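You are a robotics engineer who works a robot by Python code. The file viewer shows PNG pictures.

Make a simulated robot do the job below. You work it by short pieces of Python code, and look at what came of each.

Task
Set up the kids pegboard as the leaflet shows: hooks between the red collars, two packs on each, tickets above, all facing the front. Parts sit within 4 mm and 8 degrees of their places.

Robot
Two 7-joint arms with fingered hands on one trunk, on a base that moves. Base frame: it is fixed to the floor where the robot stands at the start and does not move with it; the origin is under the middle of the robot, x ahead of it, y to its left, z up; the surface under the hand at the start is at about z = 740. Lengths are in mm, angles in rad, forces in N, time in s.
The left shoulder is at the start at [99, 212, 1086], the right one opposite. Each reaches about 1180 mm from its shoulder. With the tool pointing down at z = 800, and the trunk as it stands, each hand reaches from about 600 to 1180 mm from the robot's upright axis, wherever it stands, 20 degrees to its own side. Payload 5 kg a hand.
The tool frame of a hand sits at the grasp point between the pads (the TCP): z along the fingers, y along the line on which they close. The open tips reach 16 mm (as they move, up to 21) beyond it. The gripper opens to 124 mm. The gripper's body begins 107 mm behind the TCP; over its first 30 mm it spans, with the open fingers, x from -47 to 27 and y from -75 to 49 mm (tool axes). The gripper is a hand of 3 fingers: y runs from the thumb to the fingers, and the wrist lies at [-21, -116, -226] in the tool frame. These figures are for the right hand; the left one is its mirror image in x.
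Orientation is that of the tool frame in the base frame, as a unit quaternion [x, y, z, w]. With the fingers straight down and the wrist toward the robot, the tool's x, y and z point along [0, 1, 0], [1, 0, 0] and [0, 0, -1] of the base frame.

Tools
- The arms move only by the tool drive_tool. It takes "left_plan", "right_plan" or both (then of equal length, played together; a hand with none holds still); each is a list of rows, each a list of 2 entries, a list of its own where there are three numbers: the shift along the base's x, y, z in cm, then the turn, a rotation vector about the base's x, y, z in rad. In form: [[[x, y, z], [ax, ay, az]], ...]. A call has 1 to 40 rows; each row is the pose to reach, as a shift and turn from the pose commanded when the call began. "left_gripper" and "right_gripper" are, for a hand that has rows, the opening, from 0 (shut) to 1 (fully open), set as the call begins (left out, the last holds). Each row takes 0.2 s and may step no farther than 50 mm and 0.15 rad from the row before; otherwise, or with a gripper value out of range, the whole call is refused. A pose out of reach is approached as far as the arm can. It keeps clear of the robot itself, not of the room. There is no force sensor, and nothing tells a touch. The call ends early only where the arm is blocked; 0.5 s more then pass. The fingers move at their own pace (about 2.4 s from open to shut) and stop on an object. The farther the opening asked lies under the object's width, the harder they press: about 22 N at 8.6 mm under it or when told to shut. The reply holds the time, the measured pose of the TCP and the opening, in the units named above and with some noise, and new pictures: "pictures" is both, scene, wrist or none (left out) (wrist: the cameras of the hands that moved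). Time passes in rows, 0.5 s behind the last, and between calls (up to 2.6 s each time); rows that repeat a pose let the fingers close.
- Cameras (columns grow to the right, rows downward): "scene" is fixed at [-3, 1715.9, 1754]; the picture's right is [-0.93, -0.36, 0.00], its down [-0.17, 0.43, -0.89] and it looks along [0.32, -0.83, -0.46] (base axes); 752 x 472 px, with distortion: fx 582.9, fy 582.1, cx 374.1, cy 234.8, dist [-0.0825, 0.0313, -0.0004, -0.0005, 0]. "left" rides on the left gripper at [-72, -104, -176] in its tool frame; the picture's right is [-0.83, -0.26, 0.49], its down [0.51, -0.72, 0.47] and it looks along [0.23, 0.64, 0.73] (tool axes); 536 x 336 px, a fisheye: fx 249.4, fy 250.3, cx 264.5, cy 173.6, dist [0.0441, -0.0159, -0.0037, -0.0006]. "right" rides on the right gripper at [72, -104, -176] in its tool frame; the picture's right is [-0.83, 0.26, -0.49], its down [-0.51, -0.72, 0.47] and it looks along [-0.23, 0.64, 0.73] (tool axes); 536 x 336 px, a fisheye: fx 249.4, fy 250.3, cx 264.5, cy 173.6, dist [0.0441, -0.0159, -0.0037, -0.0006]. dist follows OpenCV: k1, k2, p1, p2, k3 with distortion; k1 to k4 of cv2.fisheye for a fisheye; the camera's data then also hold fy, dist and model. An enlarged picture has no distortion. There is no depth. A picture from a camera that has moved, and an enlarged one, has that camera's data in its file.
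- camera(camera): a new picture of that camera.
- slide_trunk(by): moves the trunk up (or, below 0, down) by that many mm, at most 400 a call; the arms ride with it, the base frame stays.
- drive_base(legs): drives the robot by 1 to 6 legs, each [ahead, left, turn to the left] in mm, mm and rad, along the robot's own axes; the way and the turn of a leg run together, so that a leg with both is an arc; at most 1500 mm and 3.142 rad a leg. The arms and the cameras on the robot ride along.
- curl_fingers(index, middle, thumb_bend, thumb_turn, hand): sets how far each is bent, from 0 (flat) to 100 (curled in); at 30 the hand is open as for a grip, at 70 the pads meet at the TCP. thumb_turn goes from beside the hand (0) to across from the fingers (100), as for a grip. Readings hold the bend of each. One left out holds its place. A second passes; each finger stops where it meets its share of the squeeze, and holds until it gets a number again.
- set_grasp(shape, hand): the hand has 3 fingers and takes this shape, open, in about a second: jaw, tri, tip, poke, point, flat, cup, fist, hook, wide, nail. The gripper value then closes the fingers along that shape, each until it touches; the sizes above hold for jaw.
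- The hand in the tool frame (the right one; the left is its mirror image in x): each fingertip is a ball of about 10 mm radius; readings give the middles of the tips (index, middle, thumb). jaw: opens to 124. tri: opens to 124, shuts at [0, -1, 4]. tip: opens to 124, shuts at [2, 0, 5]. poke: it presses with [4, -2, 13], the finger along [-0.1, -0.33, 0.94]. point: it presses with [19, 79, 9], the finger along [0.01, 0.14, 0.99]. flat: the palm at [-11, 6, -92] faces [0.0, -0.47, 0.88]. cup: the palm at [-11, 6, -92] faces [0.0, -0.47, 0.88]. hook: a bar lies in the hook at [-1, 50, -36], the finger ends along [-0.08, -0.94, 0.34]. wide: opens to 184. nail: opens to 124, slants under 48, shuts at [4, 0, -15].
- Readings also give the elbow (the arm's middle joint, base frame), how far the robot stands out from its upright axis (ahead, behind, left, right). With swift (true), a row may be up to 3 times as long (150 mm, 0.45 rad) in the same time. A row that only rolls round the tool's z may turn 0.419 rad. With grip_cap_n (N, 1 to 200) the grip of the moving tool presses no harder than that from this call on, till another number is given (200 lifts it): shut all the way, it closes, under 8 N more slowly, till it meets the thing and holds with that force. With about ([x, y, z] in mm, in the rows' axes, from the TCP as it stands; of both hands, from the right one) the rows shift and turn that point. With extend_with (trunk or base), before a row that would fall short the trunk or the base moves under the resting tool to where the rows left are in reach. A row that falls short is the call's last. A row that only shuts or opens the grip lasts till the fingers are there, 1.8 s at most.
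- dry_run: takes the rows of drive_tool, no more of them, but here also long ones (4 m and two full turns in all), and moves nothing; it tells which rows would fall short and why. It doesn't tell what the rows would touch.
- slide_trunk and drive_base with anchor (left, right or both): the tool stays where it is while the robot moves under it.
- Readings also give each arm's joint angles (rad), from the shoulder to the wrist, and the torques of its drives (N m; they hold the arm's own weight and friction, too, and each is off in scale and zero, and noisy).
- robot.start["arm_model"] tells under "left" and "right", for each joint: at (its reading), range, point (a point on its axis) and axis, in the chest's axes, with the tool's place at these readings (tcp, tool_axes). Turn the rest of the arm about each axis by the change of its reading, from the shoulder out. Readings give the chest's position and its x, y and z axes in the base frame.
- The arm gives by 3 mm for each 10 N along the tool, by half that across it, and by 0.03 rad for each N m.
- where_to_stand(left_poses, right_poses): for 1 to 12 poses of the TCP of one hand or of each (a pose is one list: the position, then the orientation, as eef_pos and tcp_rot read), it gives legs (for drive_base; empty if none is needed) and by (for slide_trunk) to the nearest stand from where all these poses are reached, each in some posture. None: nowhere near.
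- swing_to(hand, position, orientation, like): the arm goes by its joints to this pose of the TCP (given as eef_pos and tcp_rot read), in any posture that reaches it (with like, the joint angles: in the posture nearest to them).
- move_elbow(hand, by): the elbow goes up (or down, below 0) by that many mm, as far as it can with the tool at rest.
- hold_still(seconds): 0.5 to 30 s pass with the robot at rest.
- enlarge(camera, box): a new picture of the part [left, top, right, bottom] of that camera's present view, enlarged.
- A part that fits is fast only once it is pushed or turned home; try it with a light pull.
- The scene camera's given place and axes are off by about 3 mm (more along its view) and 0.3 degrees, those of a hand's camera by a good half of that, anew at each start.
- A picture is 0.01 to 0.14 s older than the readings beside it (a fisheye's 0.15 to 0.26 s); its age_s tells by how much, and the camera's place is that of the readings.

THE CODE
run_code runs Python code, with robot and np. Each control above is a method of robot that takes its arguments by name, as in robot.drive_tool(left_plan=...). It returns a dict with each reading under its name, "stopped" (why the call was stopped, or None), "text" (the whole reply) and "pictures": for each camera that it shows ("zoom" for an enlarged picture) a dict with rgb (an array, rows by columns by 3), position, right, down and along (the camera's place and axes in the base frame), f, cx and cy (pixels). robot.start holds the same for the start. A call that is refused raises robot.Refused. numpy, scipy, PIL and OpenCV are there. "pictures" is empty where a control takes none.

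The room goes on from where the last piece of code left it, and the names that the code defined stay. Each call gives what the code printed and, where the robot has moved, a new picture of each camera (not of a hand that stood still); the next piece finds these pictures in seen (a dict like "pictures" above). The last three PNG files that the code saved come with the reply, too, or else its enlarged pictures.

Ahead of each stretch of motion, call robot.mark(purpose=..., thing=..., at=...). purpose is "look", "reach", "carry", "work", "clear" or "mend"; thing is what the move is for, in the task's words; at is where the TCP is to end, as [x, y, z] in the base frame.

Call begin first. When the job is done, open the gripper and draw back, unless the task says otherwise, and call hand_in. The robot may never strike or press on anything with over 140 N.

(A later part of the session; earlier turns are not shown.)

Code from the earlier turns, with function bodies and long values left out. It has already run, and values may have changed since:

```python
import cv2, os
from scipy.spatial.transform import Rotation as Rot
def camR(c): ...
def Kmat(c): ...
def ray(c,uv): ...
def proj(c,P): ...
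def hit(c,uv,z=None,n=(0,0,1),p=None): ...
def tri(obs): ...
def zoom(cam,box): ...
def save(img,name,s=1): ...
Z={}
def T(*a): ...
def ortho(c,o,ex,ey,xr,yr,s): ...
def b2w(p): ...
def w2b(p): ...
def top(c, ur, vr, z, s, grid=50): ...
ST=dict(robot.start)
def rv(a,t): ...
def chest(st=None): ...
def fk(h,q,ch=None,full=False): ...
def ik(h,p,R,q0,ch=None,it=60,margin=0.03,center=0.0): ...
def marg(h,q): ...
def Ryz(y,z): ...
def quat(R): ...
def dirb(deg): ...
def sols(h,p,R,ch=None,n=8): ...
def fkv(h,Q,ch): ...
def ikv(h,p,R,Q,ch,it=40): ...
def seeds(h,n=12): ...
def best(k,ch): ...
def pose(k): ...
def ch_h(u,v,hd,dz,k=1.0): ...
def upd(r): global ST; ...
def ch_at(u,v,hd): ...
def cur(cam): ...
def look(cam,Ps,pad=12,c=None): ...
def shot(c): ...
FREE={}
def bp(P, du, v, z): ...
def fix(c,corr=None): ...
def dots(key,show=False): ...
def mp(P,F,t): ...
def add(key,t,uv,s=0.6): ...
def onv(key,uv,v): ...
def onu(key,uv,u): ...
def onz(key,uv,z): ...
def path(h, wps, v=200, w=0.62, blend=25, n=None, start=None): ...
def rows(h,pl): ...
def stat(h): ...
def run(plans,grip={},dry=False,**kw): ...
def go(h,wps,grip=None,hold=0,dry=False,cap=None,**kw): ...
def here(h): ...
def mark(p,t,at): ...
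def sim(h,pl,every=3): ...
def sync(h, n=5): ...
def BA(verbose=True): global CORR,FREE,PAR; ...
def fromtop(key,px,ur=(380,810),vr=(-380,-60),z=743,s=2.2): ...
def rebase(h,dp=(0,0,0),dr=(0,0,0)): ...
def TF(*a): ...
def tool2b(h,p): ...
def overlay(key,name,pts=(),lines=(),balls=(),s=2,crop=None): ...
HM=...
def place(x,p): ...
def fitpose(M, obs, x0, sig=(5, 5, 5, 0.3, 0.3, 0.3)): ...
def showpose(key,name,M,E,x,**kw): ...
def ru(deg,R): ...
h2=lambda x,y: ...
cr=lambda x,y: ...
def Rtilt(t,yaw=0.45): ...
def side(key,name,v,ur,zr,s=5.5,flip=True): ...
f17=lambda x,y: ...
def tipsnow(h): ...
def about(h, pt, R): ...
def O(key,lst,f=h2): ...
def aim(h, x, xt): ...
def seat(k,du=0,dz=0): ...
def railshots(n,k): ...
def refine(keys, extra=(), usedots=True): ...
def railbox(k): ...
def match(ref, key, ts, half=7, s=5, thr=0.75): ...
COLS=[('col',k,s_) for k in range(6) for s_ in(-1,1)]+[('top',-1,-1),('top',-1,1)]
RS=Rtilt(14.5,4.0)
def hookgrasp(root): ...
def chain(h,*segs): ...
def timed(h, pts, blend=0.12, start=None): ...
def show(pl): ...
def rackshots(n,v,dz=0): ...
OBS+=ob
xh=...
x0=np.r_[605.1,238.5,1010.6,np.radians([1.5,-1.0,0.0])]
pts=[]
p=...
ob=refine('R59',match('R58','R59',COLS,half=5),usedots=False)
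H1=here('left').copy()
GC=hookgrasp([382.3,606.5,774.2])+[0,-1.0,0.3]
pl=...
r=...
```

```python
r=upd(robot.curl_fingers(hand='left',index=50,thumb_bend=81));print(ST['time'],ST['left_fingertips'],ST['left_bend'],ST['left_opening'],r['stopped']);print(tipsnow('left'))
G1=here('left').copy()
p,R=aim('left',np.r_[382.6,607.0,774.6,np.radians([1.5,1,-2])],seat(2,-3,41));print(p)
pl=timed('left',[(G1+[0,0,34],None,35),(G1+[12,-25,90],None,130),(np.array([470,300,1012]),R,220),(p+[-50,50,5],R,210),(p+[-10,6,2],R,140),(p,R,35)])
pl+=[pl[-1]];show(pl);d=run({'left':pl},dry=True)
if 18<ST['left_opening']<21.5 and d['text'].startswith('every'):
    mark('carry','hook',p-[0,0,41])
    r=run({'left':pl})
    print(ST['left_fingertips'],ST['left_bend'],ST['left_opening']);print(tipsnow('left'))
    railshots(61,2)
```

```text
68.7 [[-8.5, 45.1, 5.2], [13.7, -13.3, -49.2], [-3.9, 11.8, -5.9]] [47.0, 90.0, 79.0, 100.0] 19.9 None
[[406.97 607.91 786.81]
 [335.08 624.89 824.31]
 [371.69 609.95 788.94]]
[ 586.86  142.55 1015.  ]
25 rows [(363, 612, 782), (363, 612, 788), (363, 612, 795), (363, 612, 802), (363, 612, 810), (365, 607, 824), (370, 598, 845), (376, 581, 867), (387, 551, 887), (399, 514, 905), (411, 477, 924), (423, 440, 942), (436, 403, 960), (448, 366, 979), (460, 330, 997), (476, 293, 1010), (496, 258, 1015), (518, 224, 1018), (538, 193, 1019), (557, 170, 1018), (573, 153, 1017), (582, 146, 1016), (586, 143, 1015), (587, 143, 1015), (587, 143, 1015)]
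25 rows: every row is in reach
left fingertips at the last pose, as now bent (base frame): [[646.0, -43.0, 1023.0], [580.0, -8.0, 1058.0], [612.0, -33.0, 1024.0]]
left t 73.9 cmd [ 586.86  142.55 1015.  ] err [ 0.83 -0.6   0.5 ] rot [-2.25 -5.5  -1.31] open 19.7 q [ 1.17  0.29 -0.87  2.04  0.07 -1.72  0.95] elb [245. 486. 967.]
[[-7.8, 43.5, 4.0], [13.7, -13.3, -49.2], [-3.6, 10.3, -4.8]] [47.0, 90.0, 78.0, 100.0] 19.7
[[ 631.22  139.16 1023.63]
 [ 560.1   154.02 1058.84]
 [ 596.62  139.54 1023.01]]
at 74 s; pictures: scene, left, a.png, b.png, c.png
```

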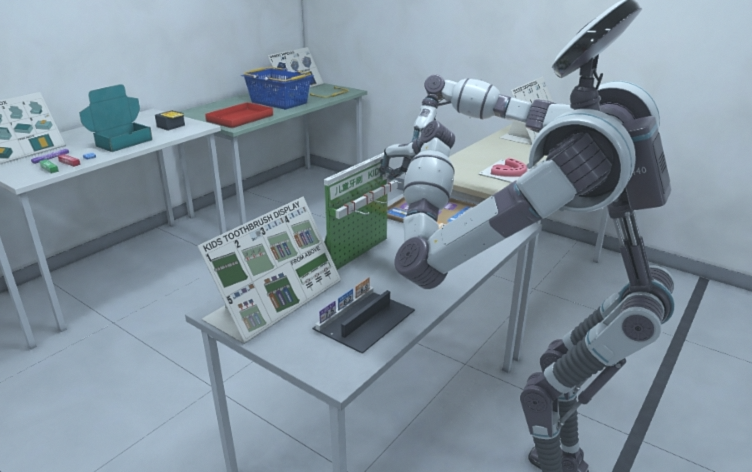

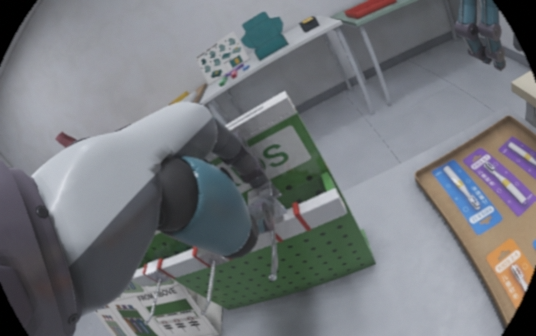

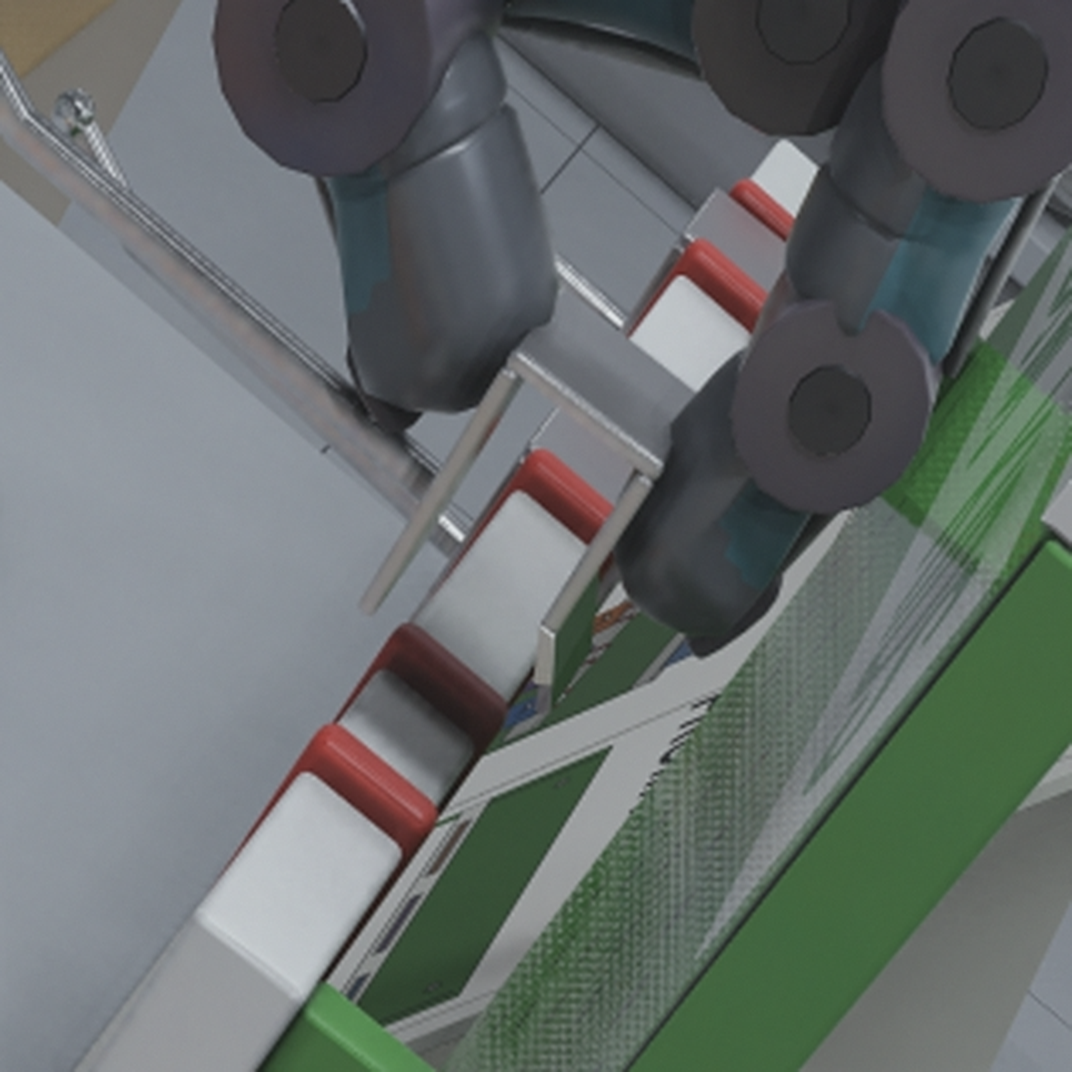

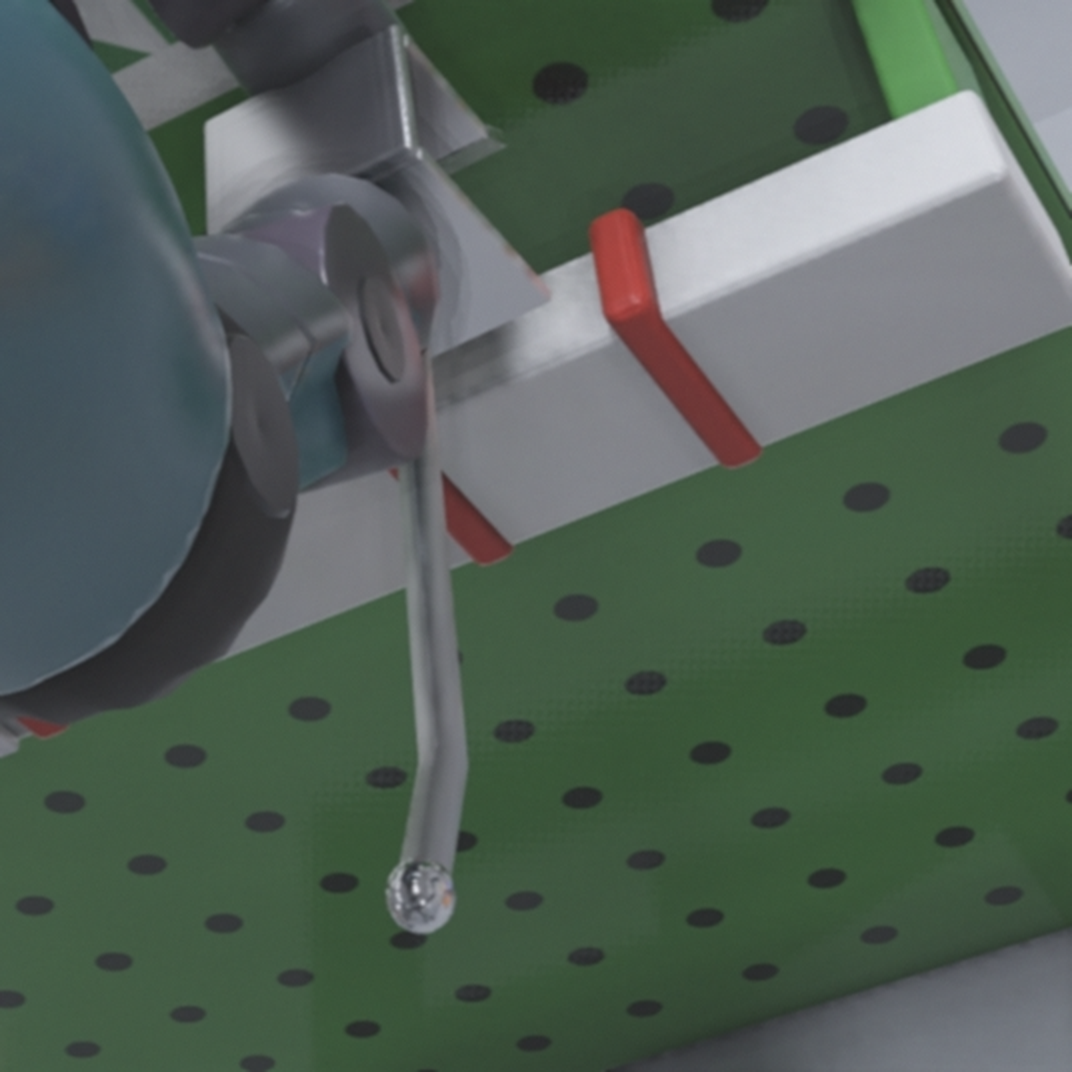

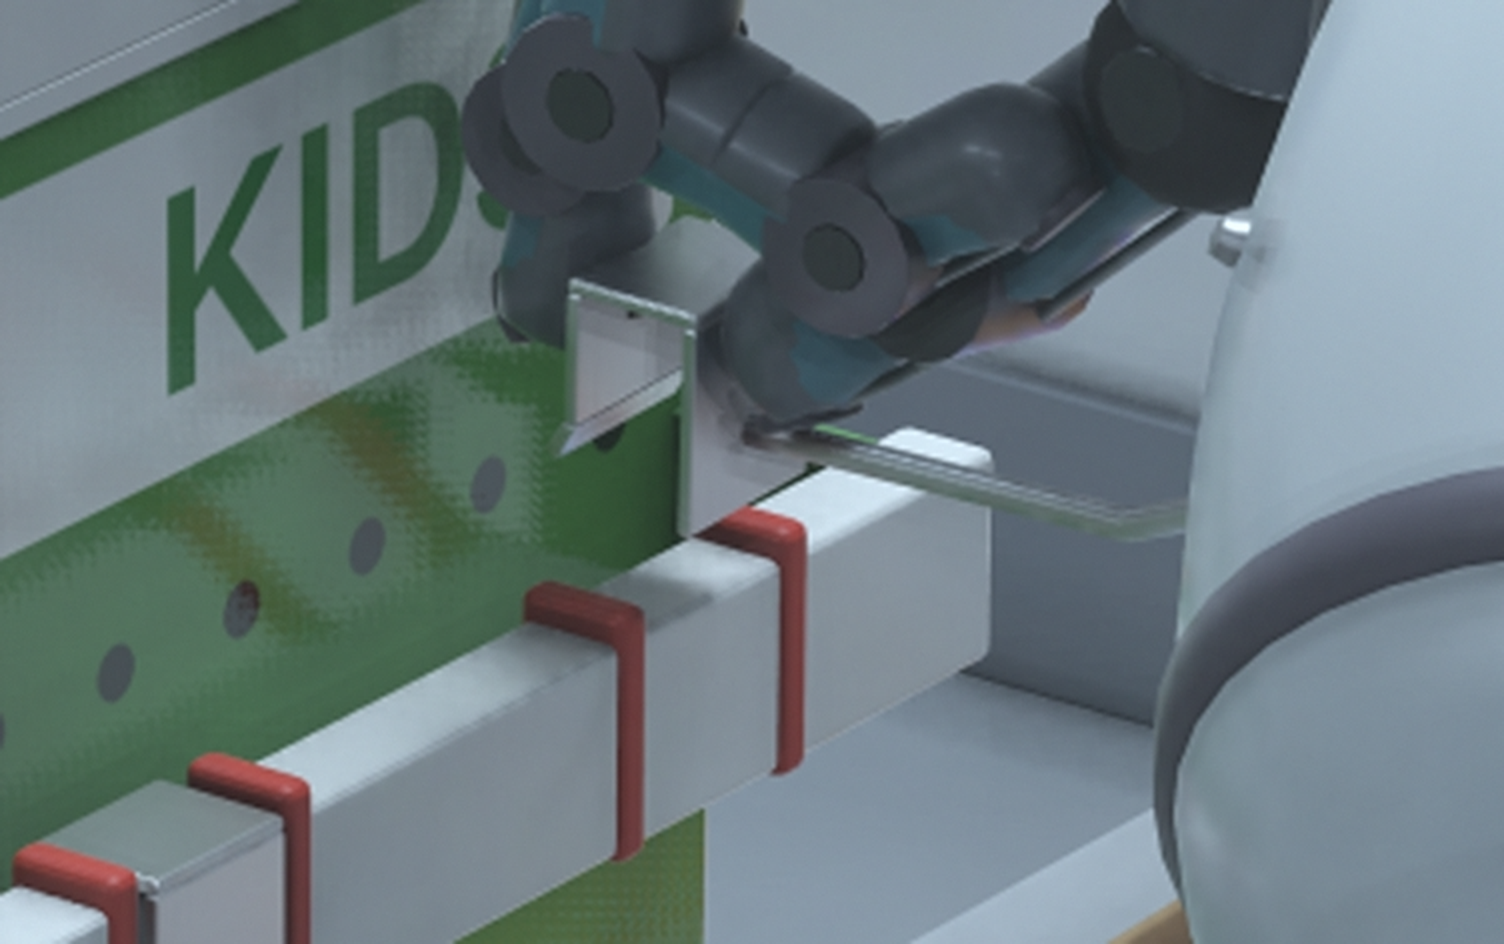

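```python
ob=refine('R61',[('R61',('col',4,-1),h2(406,629)),('R61',('col',4,1),h2(502,709)),('R61',('col',5,-1),h2(327,731)),('R61',('col',5,1),h2(434,813)),('R61',('col',3,-1),h2(537,455)),('R61',('col',1,-1),h2(698,244))],usedots=False)
ob=refine('L61',[('L61',('col',5,-1),h2(631,312)),('L61',('col',5,1),h2(615,216))]);OBS+=ob
xh=fitpose(HM,O('R61',[('tfr',(512,352)),('tbr',(664,470)),('fbr',(359,606)),('lr',(551,684)),('bend',(14,128))])+O('L61',[('tfr',(421,151)),('tbr',(400,26)),('tbl',(205,124)),('fbr',(551,294)),('bend',(443,762)),('tip',(421,897))])+O('S61',[('tbl',(568,280)),('tfl',(697,318)),('ll',(556,453)),('fbl',(691,537)),('bend',(1123,523))]),seat(2,-4,42),sig=(5,10,5,.1,.1,.1))
print(xh-seat(2))
print('collar edges',[onu('L61',h2(*uv),612.4) for uv in [(728,466),(761,451),(480,562),(512,549)]],'plate',onu('L61',h2(551,294),xh[0]),onu('L61',h2(421,151),xh[0]))
Z['L62']=look('left',[[790,-95,745],[790,-350,745],[420,-95,745],[420,-200,745]],2)
side('R61','a.png',126,(590,660),(975,1045),s=13,flip=False)
save(top(fix(Z['L62']),(380,810),(-380,-60),745,2.2),'b.png')
```

```text
['R61'] 6 corr [ 1.28  0.78 -0.26] [-0.71  0.55  0.21] rms 0.43 [0.18 0.3  0.12 0.76 0.3  0.53]
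['L61'] 29 corr [ 0.34 -0.2   1.93] [-0.25 -0.74  0.39] rms 0.17 [0.65 0.49]
pos [ 607.11  138.12 1009.04] rot deg [-0.44 -1.54  1.22] sd [0.21 0.33 0.19] [0.87 0.41 0.5 ] res [0.69 0.68 0.57 0.64 0.63 0.89 0.44 0.68 0.84 0.39 0.5  0.11 0.31 1.21 0.41 1.04]
[-3.13  0.29 38.67 -0.01 -0.03  0.01]
collar edges [array([612.4 , 123.54, 956.88]), array([612.4 , 119.08, 957.26]), array([612.4 , 157.22, 956.86]), array([612.4 , 152.67, 956.97])] plate [607.11 125.06 999.86] [ 607.11  126.25 1025.29]
at 74 s; pictures: a.png, b.png
```

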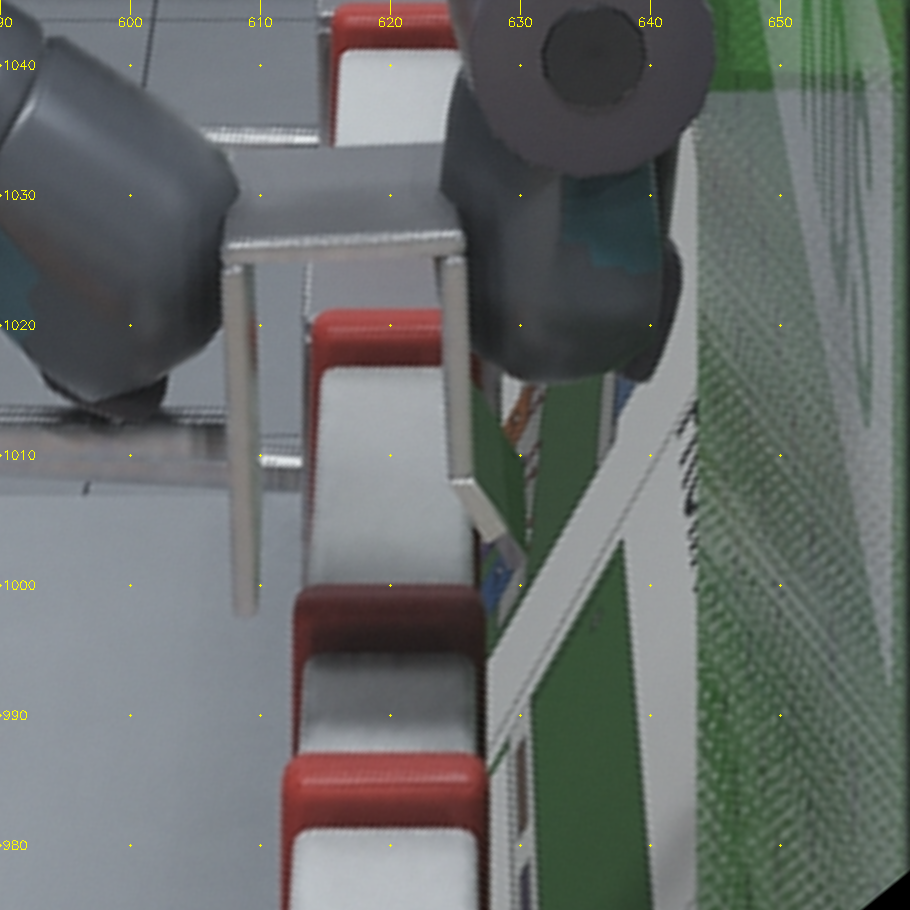

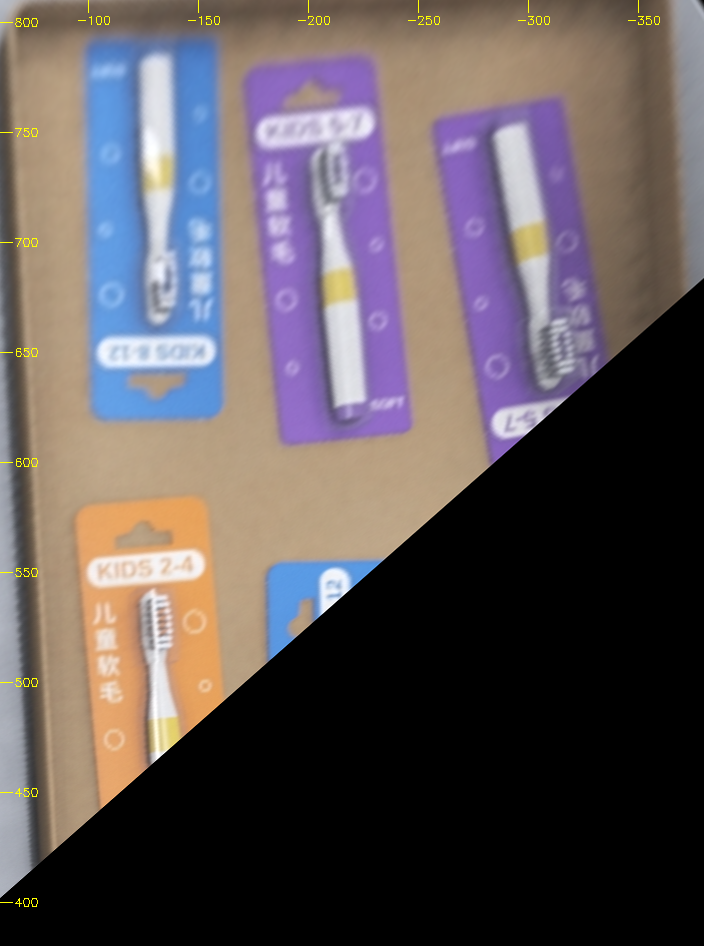

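```python
x0=np.r_[607.4,138.1,1009.1,np.radians([-0.4,-1.6,1.0])]
pts=[]
for du,dz,v in [(-1.0,29,35),(0,22,28),(0,-0.8,28)]:
    p,R=aim('left',x0,seat(2,du,dz-0.8));pts.append((p,R,v))
pl=timed('left',pts);show(pl)
mark('carry','hook',p)
r=run({'left':pl})
print(ST['left_fingertips'],ST['left_bend'],ST['left_opening']);print(tipsnow('left'))
railshots(63,2)
ob=refine('R63',match('R61','R63',COLS,half=5),usedots=False)
side('R63','a.png',126,(580,660),(950,1020),s=12,flip=False)
save(Z['L63']['rgb'],'b.png',1.5);save(Z['S63']['rgb'],'c.png',1.5)
```

```text
9 rows [(587, 143, 1012), (589, 142, 1006), (589, 142, 1001), (590, 142, 995), (590, 142, 990), (590, 142, 985), (590, 142, 979), (590, 142, 976), (590, 142, 975)]
left t 76.1 cmd [589.91 142.45 975.27] err [-0.67 -0.14  0.23] rot [-0.03 -2.54  3.62] open 19.7 q [ 1.14  0.3  -0.89  2.    0.06 -1.67  0.96] elb [231. 489. 953.]
[[-7.8, 43.5, 4.0], [13.7, -13.3, -49.2], [-3.6, 10.3, -4.8]] [47.0, 90.0, 78.0, 100.0] 19.7
[[ 632.99  139.2   982.25]
 [ 563.08  154.12 1019.78]
 [ 598.4   139.78  982.71]]
['R63'] 1 corr [4.44 2.89 0.8 ] [-0.62  0.54  0.33] rms 0.38 [0.38]
at 76 s; pictures: scene, left, a.png, b.png, c.png
```

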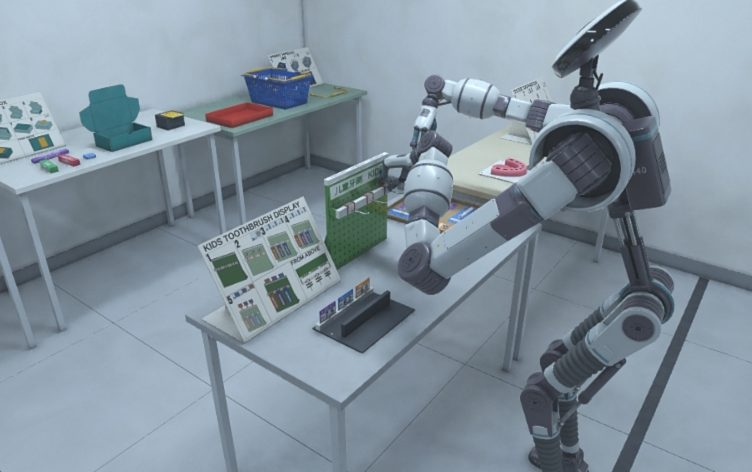

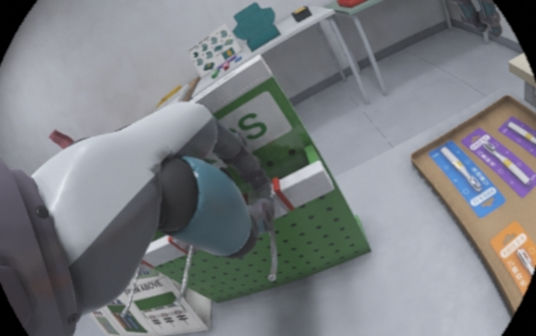

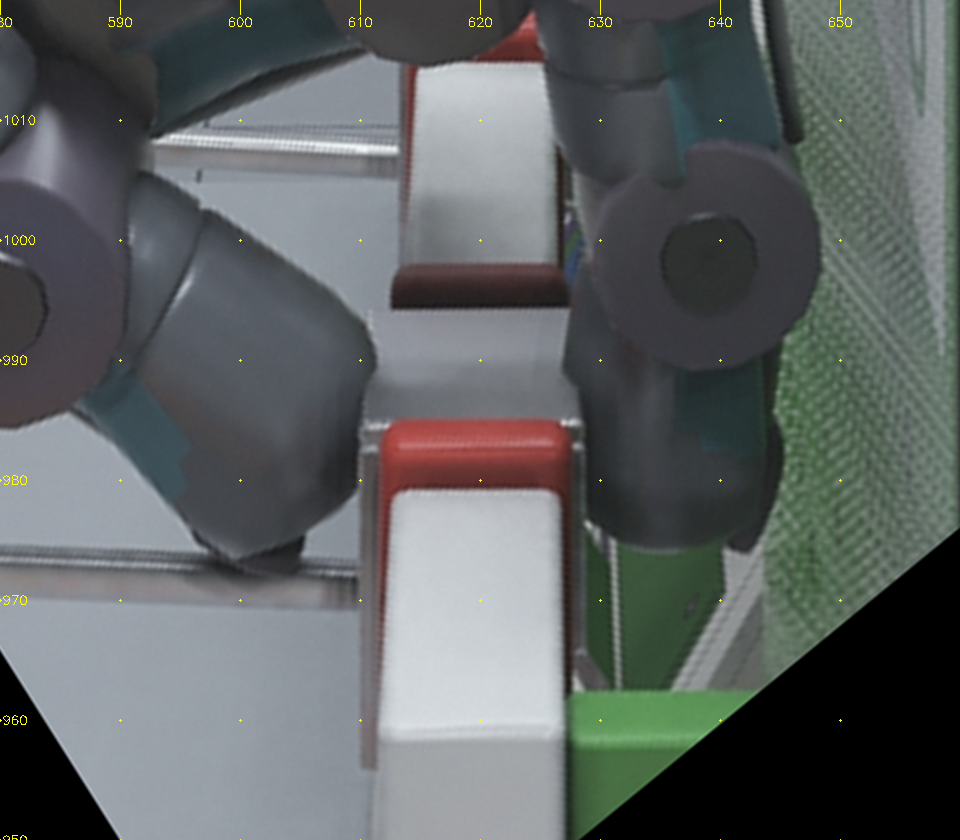

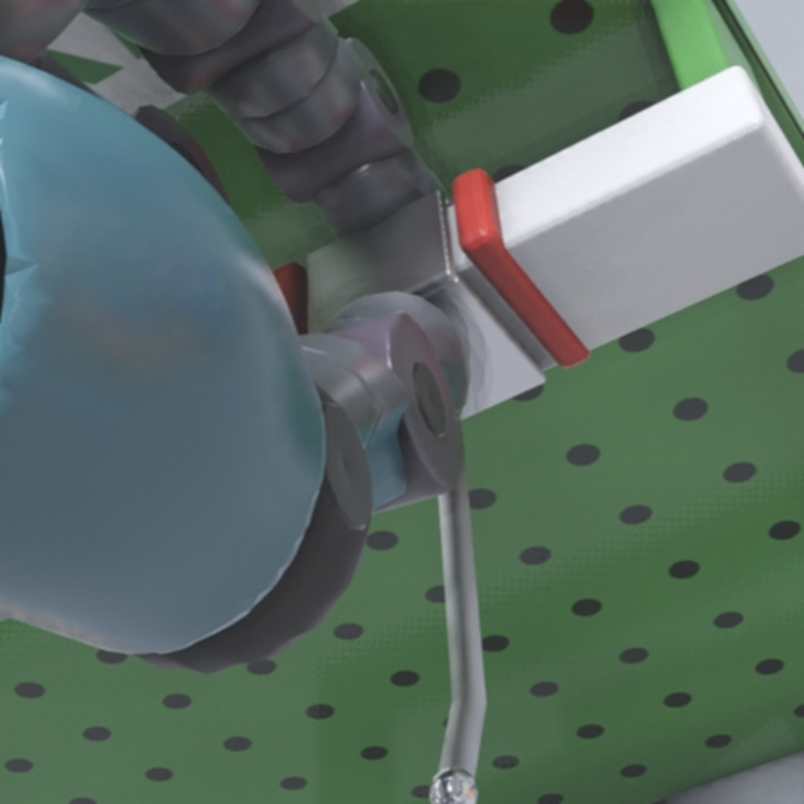

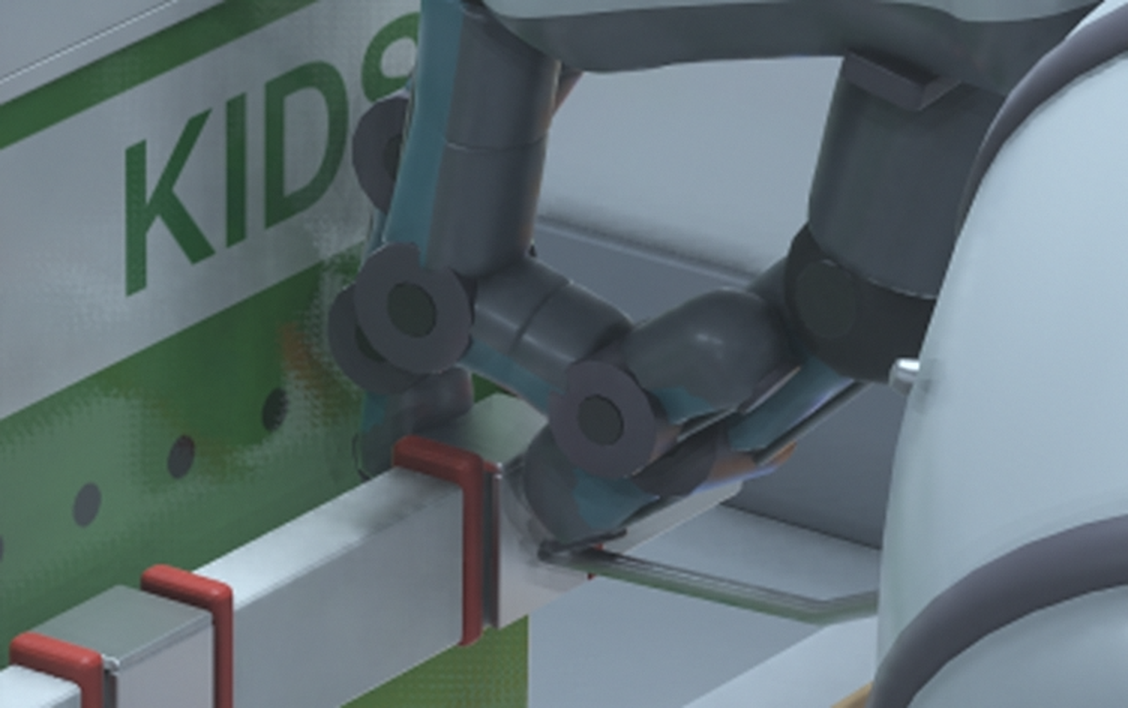

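```python
Z['R64']=look('right',[[760,-200,745],[760,-215,760],[610,-200,745],[610,-220,760]],3)
Z['R65']=look('right',[[760,-280,745],[760,-300,760],[690,-290,745],[690,-310,760]],3)
Z['L65']=look('left',[[790,-120,745],[790,-135,760],[660,-120,745],[660,-135,760]],3)
save(Z['R64']['rgb'],'a.png',2);save(Z['R65']['rgb'],'b.png',2);save(Z['L65']['rgb'],'c.png',2)
```

```text
at 76 s; pictures: a.png, b.png, c.png
```

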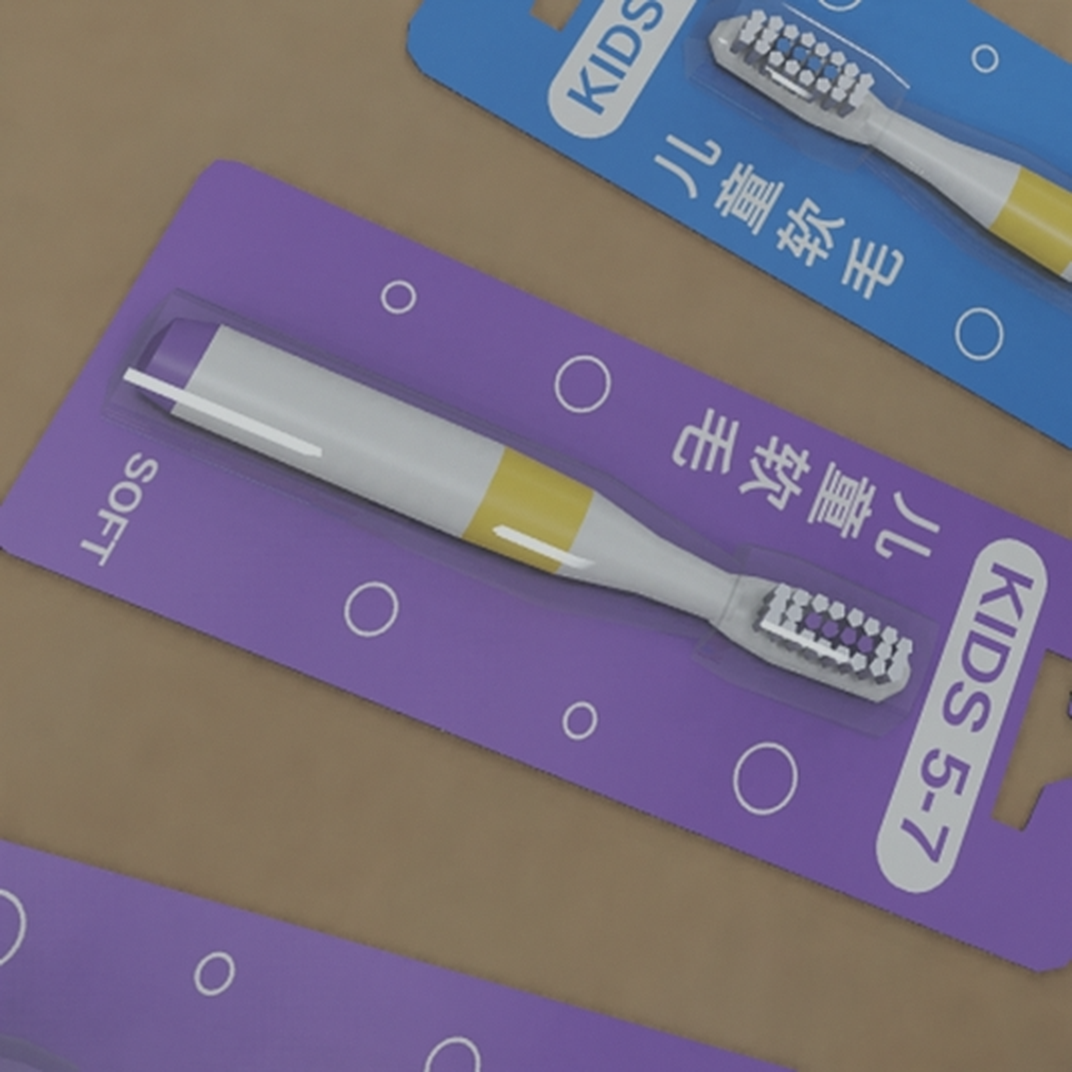

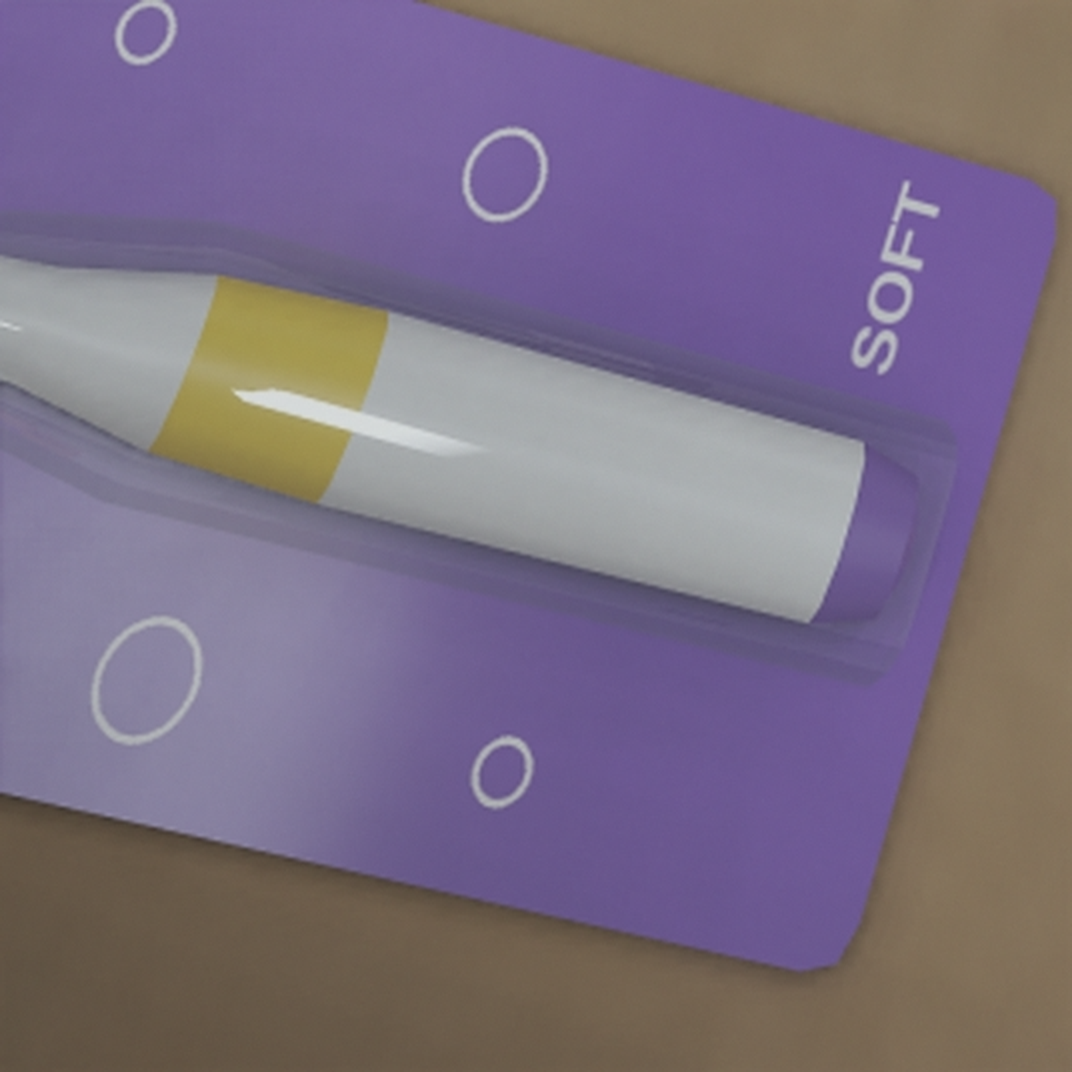

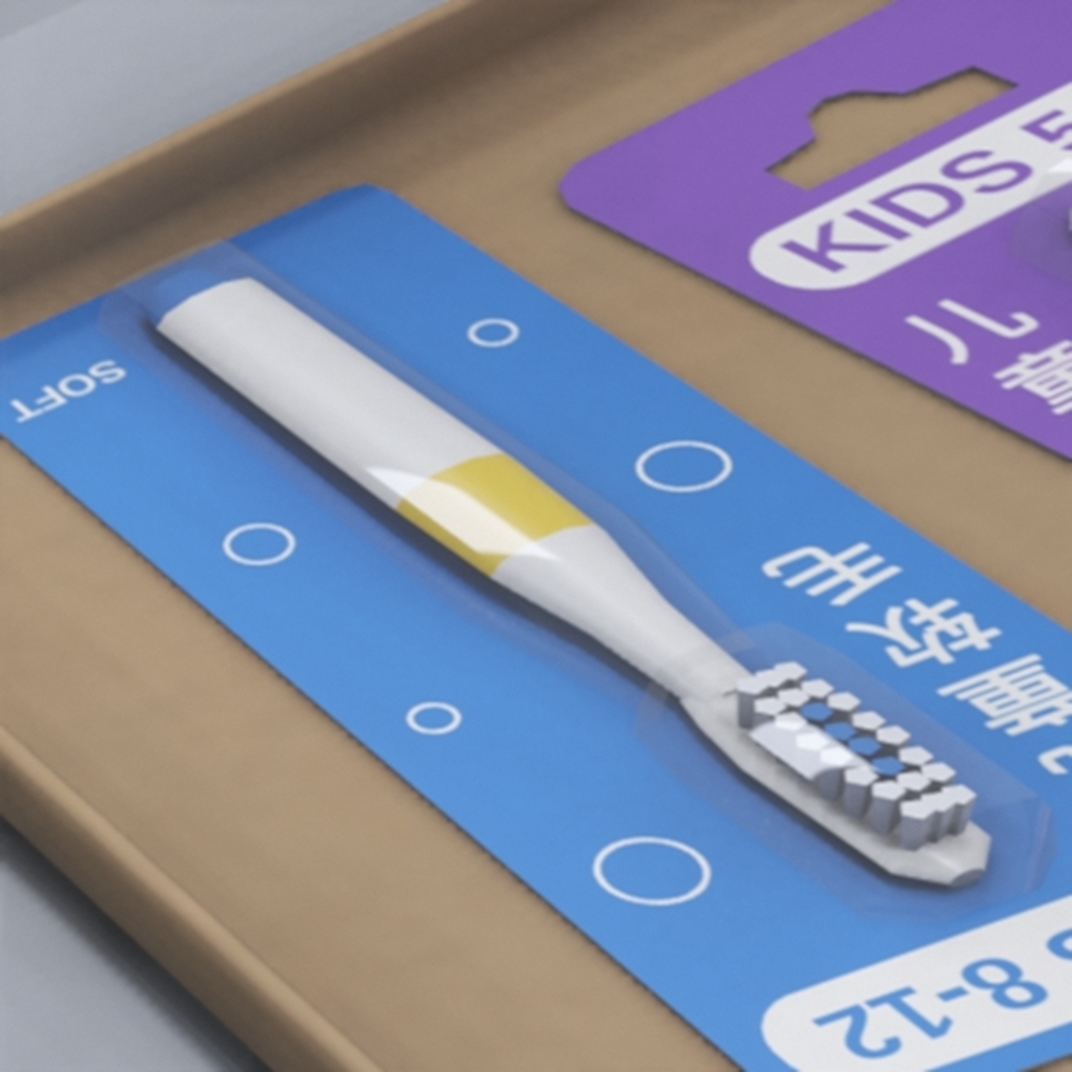

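```python
Z['R66']=look('right',[[785,-170,745],[785,-235,745],[700,-175,745],[700,-240,745]],2)
Z['R67']=look('right',[[700,-175,745],[700,-240,745],[605,-185,745],[605,-245,745]],2)
def card(key,c0,ang,s=6,z=745.1,tr=(-36,36),sr=(-92,92)):
    e=dirb(ang);l=dirb(ang+90)
    im=ortho(fix(Z[key]),b2w([c0[0],c0[1],z]),-l,-e,(-tr[1],-tr[0]),(-sr[1],-sr[0]),s).copy()
    for a in range(-90,91,10):
        for b in range(-30,31,10): cv2.circle(im,(int((tr[1]-b)*s),int((sr[1]-a)*s)),1,(255,255,0) if a or b else (255,0,0),-1)
        cv2.putText(im,str(a),(1,int((sr[1]-a)*s)+4),0,0.36,(255,255,0),1)
    return im
save(np.concatenate([card(k,(696.5,-208.3),5.6) for k in ('R66','R67')],1),'a.png')
save(card('R66',(696.5,-208.3),5.6,s=14,sr=(5,92)),'b.png')
```

```text
at 76 s; pictures: a.png, b.png
```

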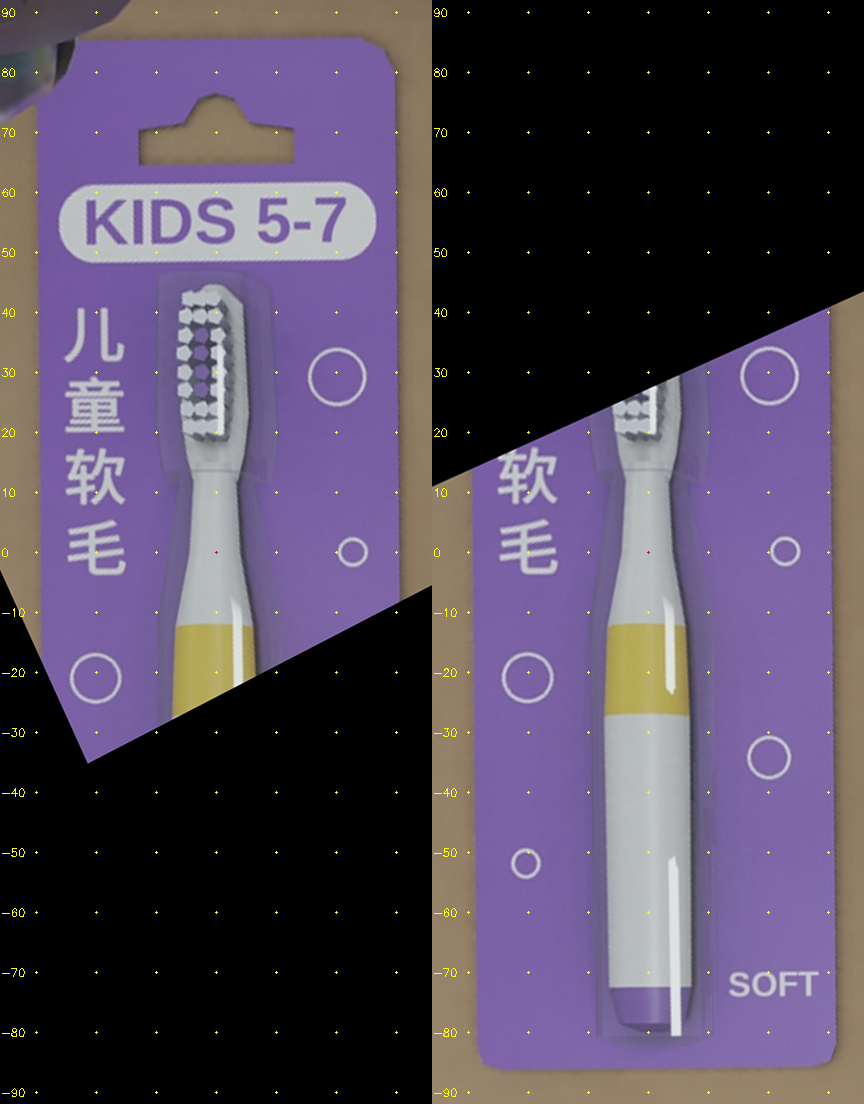

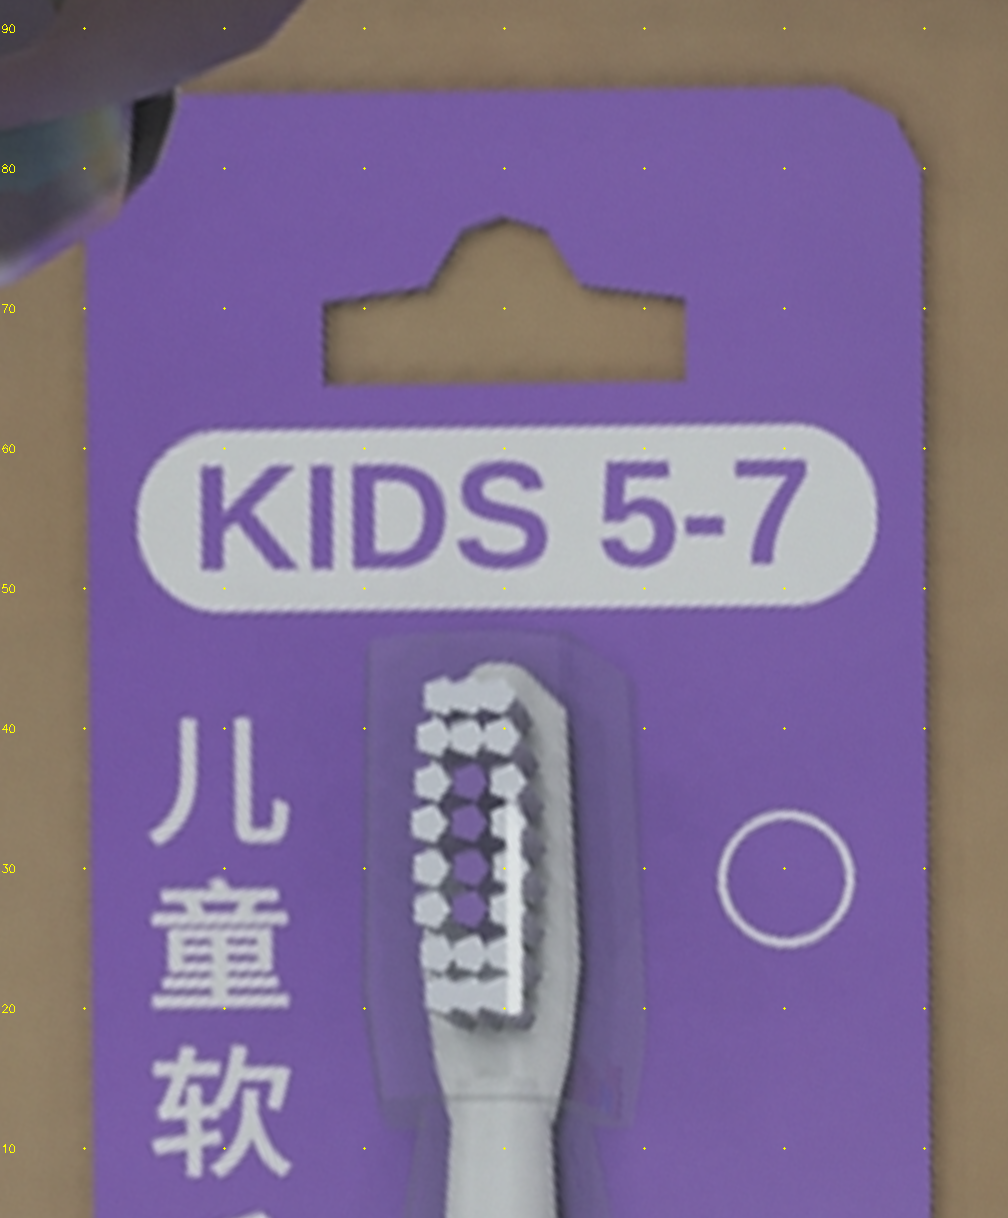

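```python
PM=dict(c1=(29.3,-19.8,0),c2=(0.2,-22.2,0),c3=(-21,20.8,0),c4=(-34,-19.3,0),c5=(-52,21.4,0),hbl=(64.7,12.9,0),hbr=(64.7,-12.9,0),htl=(70.6,12.9,0),htr=(70.6,-12.9,0),apex=(76.5,0,0),nl=(71.5,5.3,0),nr=(71.5,-5.3,0),
 TL=(86,30,0),TR=(86,-30,0),BL=(-86,30,0),BR=(-86,-30,0),lal=(55,26.4,0),lar=(55,-26.4,0),hole=(70.3,0,0),hang=(74.3,0,0))
PE=[['TL','TR','BR','BL','TL'],['hbl','hbr','htr','nr','apex','nl','htl','hbl']]
def rings(key,x,names=('c1','c2','c3','c4','c5'),srch=4,thr=0.55):
    # find the printed rings of a pack near where pose x puts them
    c=fix(Z[key]);Rm=Rot.from_rotvec(x[3:]).as_matrix();e,l=b2w(Rm[:,0]),b2w(Rm[:,1]);out=[];s=6
    for n in names:
        rad=dict(c1=4.55,c2=2.3,c3=4.0,c4=3.4,c5=2.25)[n];p=b2w(place(x,PM[n]));h=rad+1.5;H=h+srch
        if (p-c['position'])@c['along']<20: continue
        uv=proj(c,[p+e*i*h+l*j*h for i in(-1,1) for j in(-1,1)])
        if uv.min()<0 or uv[:,0].max()>c['rgb'].shape[1] or uv[:,1].max()>c['rgb'].shape[0]: continue
        im=ortho(c,p,e,l,(-H,H),(-H,H),s).min(2).astype(np.float32)
        g=np.arange(-h,h,1/s);X,Y=np.meshgrid(g,g);t=np.exp(-(np.hypot(X,Y)-rad)**2/(2*0.42**2)).astype(np.float32)
        m=cv2.matchTemplate(im,t,cv2.TM_CCOEFF_NORMED);_,mx,_,lc=cv2.minMaxLoc(m)
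        if mx>thr: out.append((key,n,proj(c,p+e*(lc[0]/s-srch)+l*(lc[1]/s-srch))))
    return out
Z['S66']=look('scene',[[600,-90,745],[600,-360,745],[400,-90,745],[400,-360,745]],2)
PK={}
for n,(u,v,a) in dict(P1=(696.5,-208.9,6),P2=(676.5,-299,189.5),B1=(706,-129.5,181),O1=(497,-132,5),B2=(524,-267,90),O2=(453,-263,-89.5)).items():
    x=np.array([u,v,745.1,0,0,np.radians(a)])
    for it in range(2):
        ob=sum([rings(k,x,srch=5-2*it) for k in ('R21','R64','R65','R66','R67','L62','L65','S21','R4','R5','S66')],[])
        if it: print(n,[(o[0],o[1]) for o in ob])
        if ob:
            import io,contextlib
            with contextlib.redirect_stdout(io.StringIO() if it==0 else __import__('sys').stdout): x=fitpose(PM,ob,x,sig=(5,5,0.05,.0005,.0005,.05))
    PK[n]=x
overlay('S21','a.png',lines=[[place(x,PM[n]) for n in l] for l in PE for x in PK.values()])
overlay('S66','b.png',lines=[[place(x,PM[n]) for n in l] for l in PE for x in PK.values()])
```

```text
P1 [('R21', 'c1'), ('R21', 'c2'), ('R21', 'c3'), ('R21', 'c4'), ('R21', 'c5'), ('R64', 'c1'), ('R64', 'c2'), ('R64', 'c3'), ('R64', 'c4'), ('R64', 'c5'), ('R66', 'c1'), ('R66', 'c2'), ('R67', 'c2'), ('R67', 'c3'), ('R67', 'c4'), ('R67', 'c5'), ('L62', 'c1'), ('L62', 'c2'), ('L62', 'c3'), ('L62', 'c4'), ('L62', 'c5'), ('S21', 'c2'), ('S21', 'c3'), ('S21', 'c5')]
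pos [ 696.43 -208.64  745.11] rot deg [-0.    0.    5.61] sd [0.12 0.15 0.05] [0.03 0.03 0.22] res [1.45 1.31 1.44 1.24 1.13 0.03 0.23 0.33 0.45 0.67 0.03 0.18 0.18 0.39 0.51 0.67 0.46 0.15 0.25 0.45 0.21 0.01 0.25 0.29]
P2 [('R21', 'c1'), ('R21', 'c2'), ('R21', 'c3'), ('R21', 'c4'), ('R21', 'c5'), ('R64', 'c2'), ('R65', 'c3'), ('R65', 'c4'), ('R65', 'c5'), ('L62', 'c1'), ('L62', 'c2'), ('L62', 'c3'), ('L62', 'c4'), ('S21', 'c1'), ('S21', 'c2'), ('S21', 'c4'), ('R4', 'c1'), ('R4', 'c2'), ('R4', 'c3'), ('R4', 'c4'), ('R4', 'c5'), ('R5', 'c1'), ('R5', 'c2'), ('R5', 'c3'), ('R5', 'c4'), ('R5', 'c5')]
pos [ 675.87 -299.59  745.13] rot deg [  0.    -0.   189.68] sd [0.12 0.16 0.05] [0.03 0.03 0.22] res [0.69 0.84 0.68 1.02 0.84 0.53 0.66 0.62 0.33 0.62 0.36 0.65 0.53 0.31 0.21 0.28 0.19 0.04 0.13 0.41 0.18 0.19 0.17 0.13 0.41 0.3 ]
B1 [('R21', 'c1'), ('R21', 'c2'), ('R21', 'c3'), ('R21', 'c4'), ('R21', 'c5'), ('R64', 'c2'), ('R64', 'c3'), ('R66', 'c5'), ('L62', 'c1'), ('L62', 'c3'), ('L65', 'c1'), ('L65', 'c2'), ('L65', 'c3'), ('L65', 'c4'), ('L65', 'c5'), ('S21', 'c1'), ('S21', 'c2'), ('S21', 'c4'), ('S21', 'c5'), ('R4', 'c1'), ('R4', 'c2'), ('R4', 'c3'), ('R4', 'c4'), ('R4', 'c5'), ('R5', 'c1'), ('R5', 'c2'), ('R5', 'c3'), ('R5', 'c4'), ('R5', 'c5')]
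pos [ 705.23 -129.54  745.14] rot deg [ -0.    -0.   180.63] sd [0.12 0.15 0.05] [0.03 0.03 0.21] res [0.69 0.9  0.77 1.   1.06 1.21 1.   0.73 0.39 0.55 1.16 0.88 1.27 0.81 1.08 0.15 0.23 0.38 0.21 0.04 0.39 0.14 0.58 0.47 0.04 0.25 0.14 0.69 0.47]
O1 [('R21', 'c1'), ('L62', 'c1'), ('L62', 'c2'), ('L62', 'c3'), ('S21', 'c2'), ('S21', 'c3'), ('R4', 'c1'), ('R4', 'c2'), ('R4', 'c3'), ('R5', 'c1'), ('R5', 'c2'), ('R5', 'c3'), ('R5', 'c4'), ('R5', 'c5')]
pos [ 496.73 -130.59  745.11] rot deg [-0.  -0.   4.7] sd [0.15 0.16 0.05] [0.03 0.03 0.27] res [0.89 0.18 0.38 0.15 0.17 0.43 0.21 0.17 0.18 0.21 0.17 0.18 0.37 0.25]
B2 [('S21', 'c1'), ('S21', 'c2'), ('S21', 'c3'), ('S21', 'c4'), ('S21', 'c5'), ('R4', 'c1'), ('R4', 'c2'), ('R5', 'c1'), ('R5', 'c2'), ('R5', 'c4'), ('S66', 'c1'), ('S66', 'c2'), ('S66', 'c4')]
pos [ 526.62 -267.54  745.12] rot deg [-0.    0.   91.09] sd [0.16 0.25 0.05] [0.03 0.03 0.33] res [0.15 0.26 0.15 0.24 0.26 0.32 0.16 0.32 0.01 0.16 0.17 0.23 0.33]
O2 [('S21', 'c3'), ('S21', 'c5')]
pos [ 455.4  -262.47  745.1 ] rot deg [  0.    -0.   -88.59] sd [0.94 0.85 0.05] [0.03 0.03 1.26] res [0.02 0.02]
at 76 s; pictures: a.png, b.png
```

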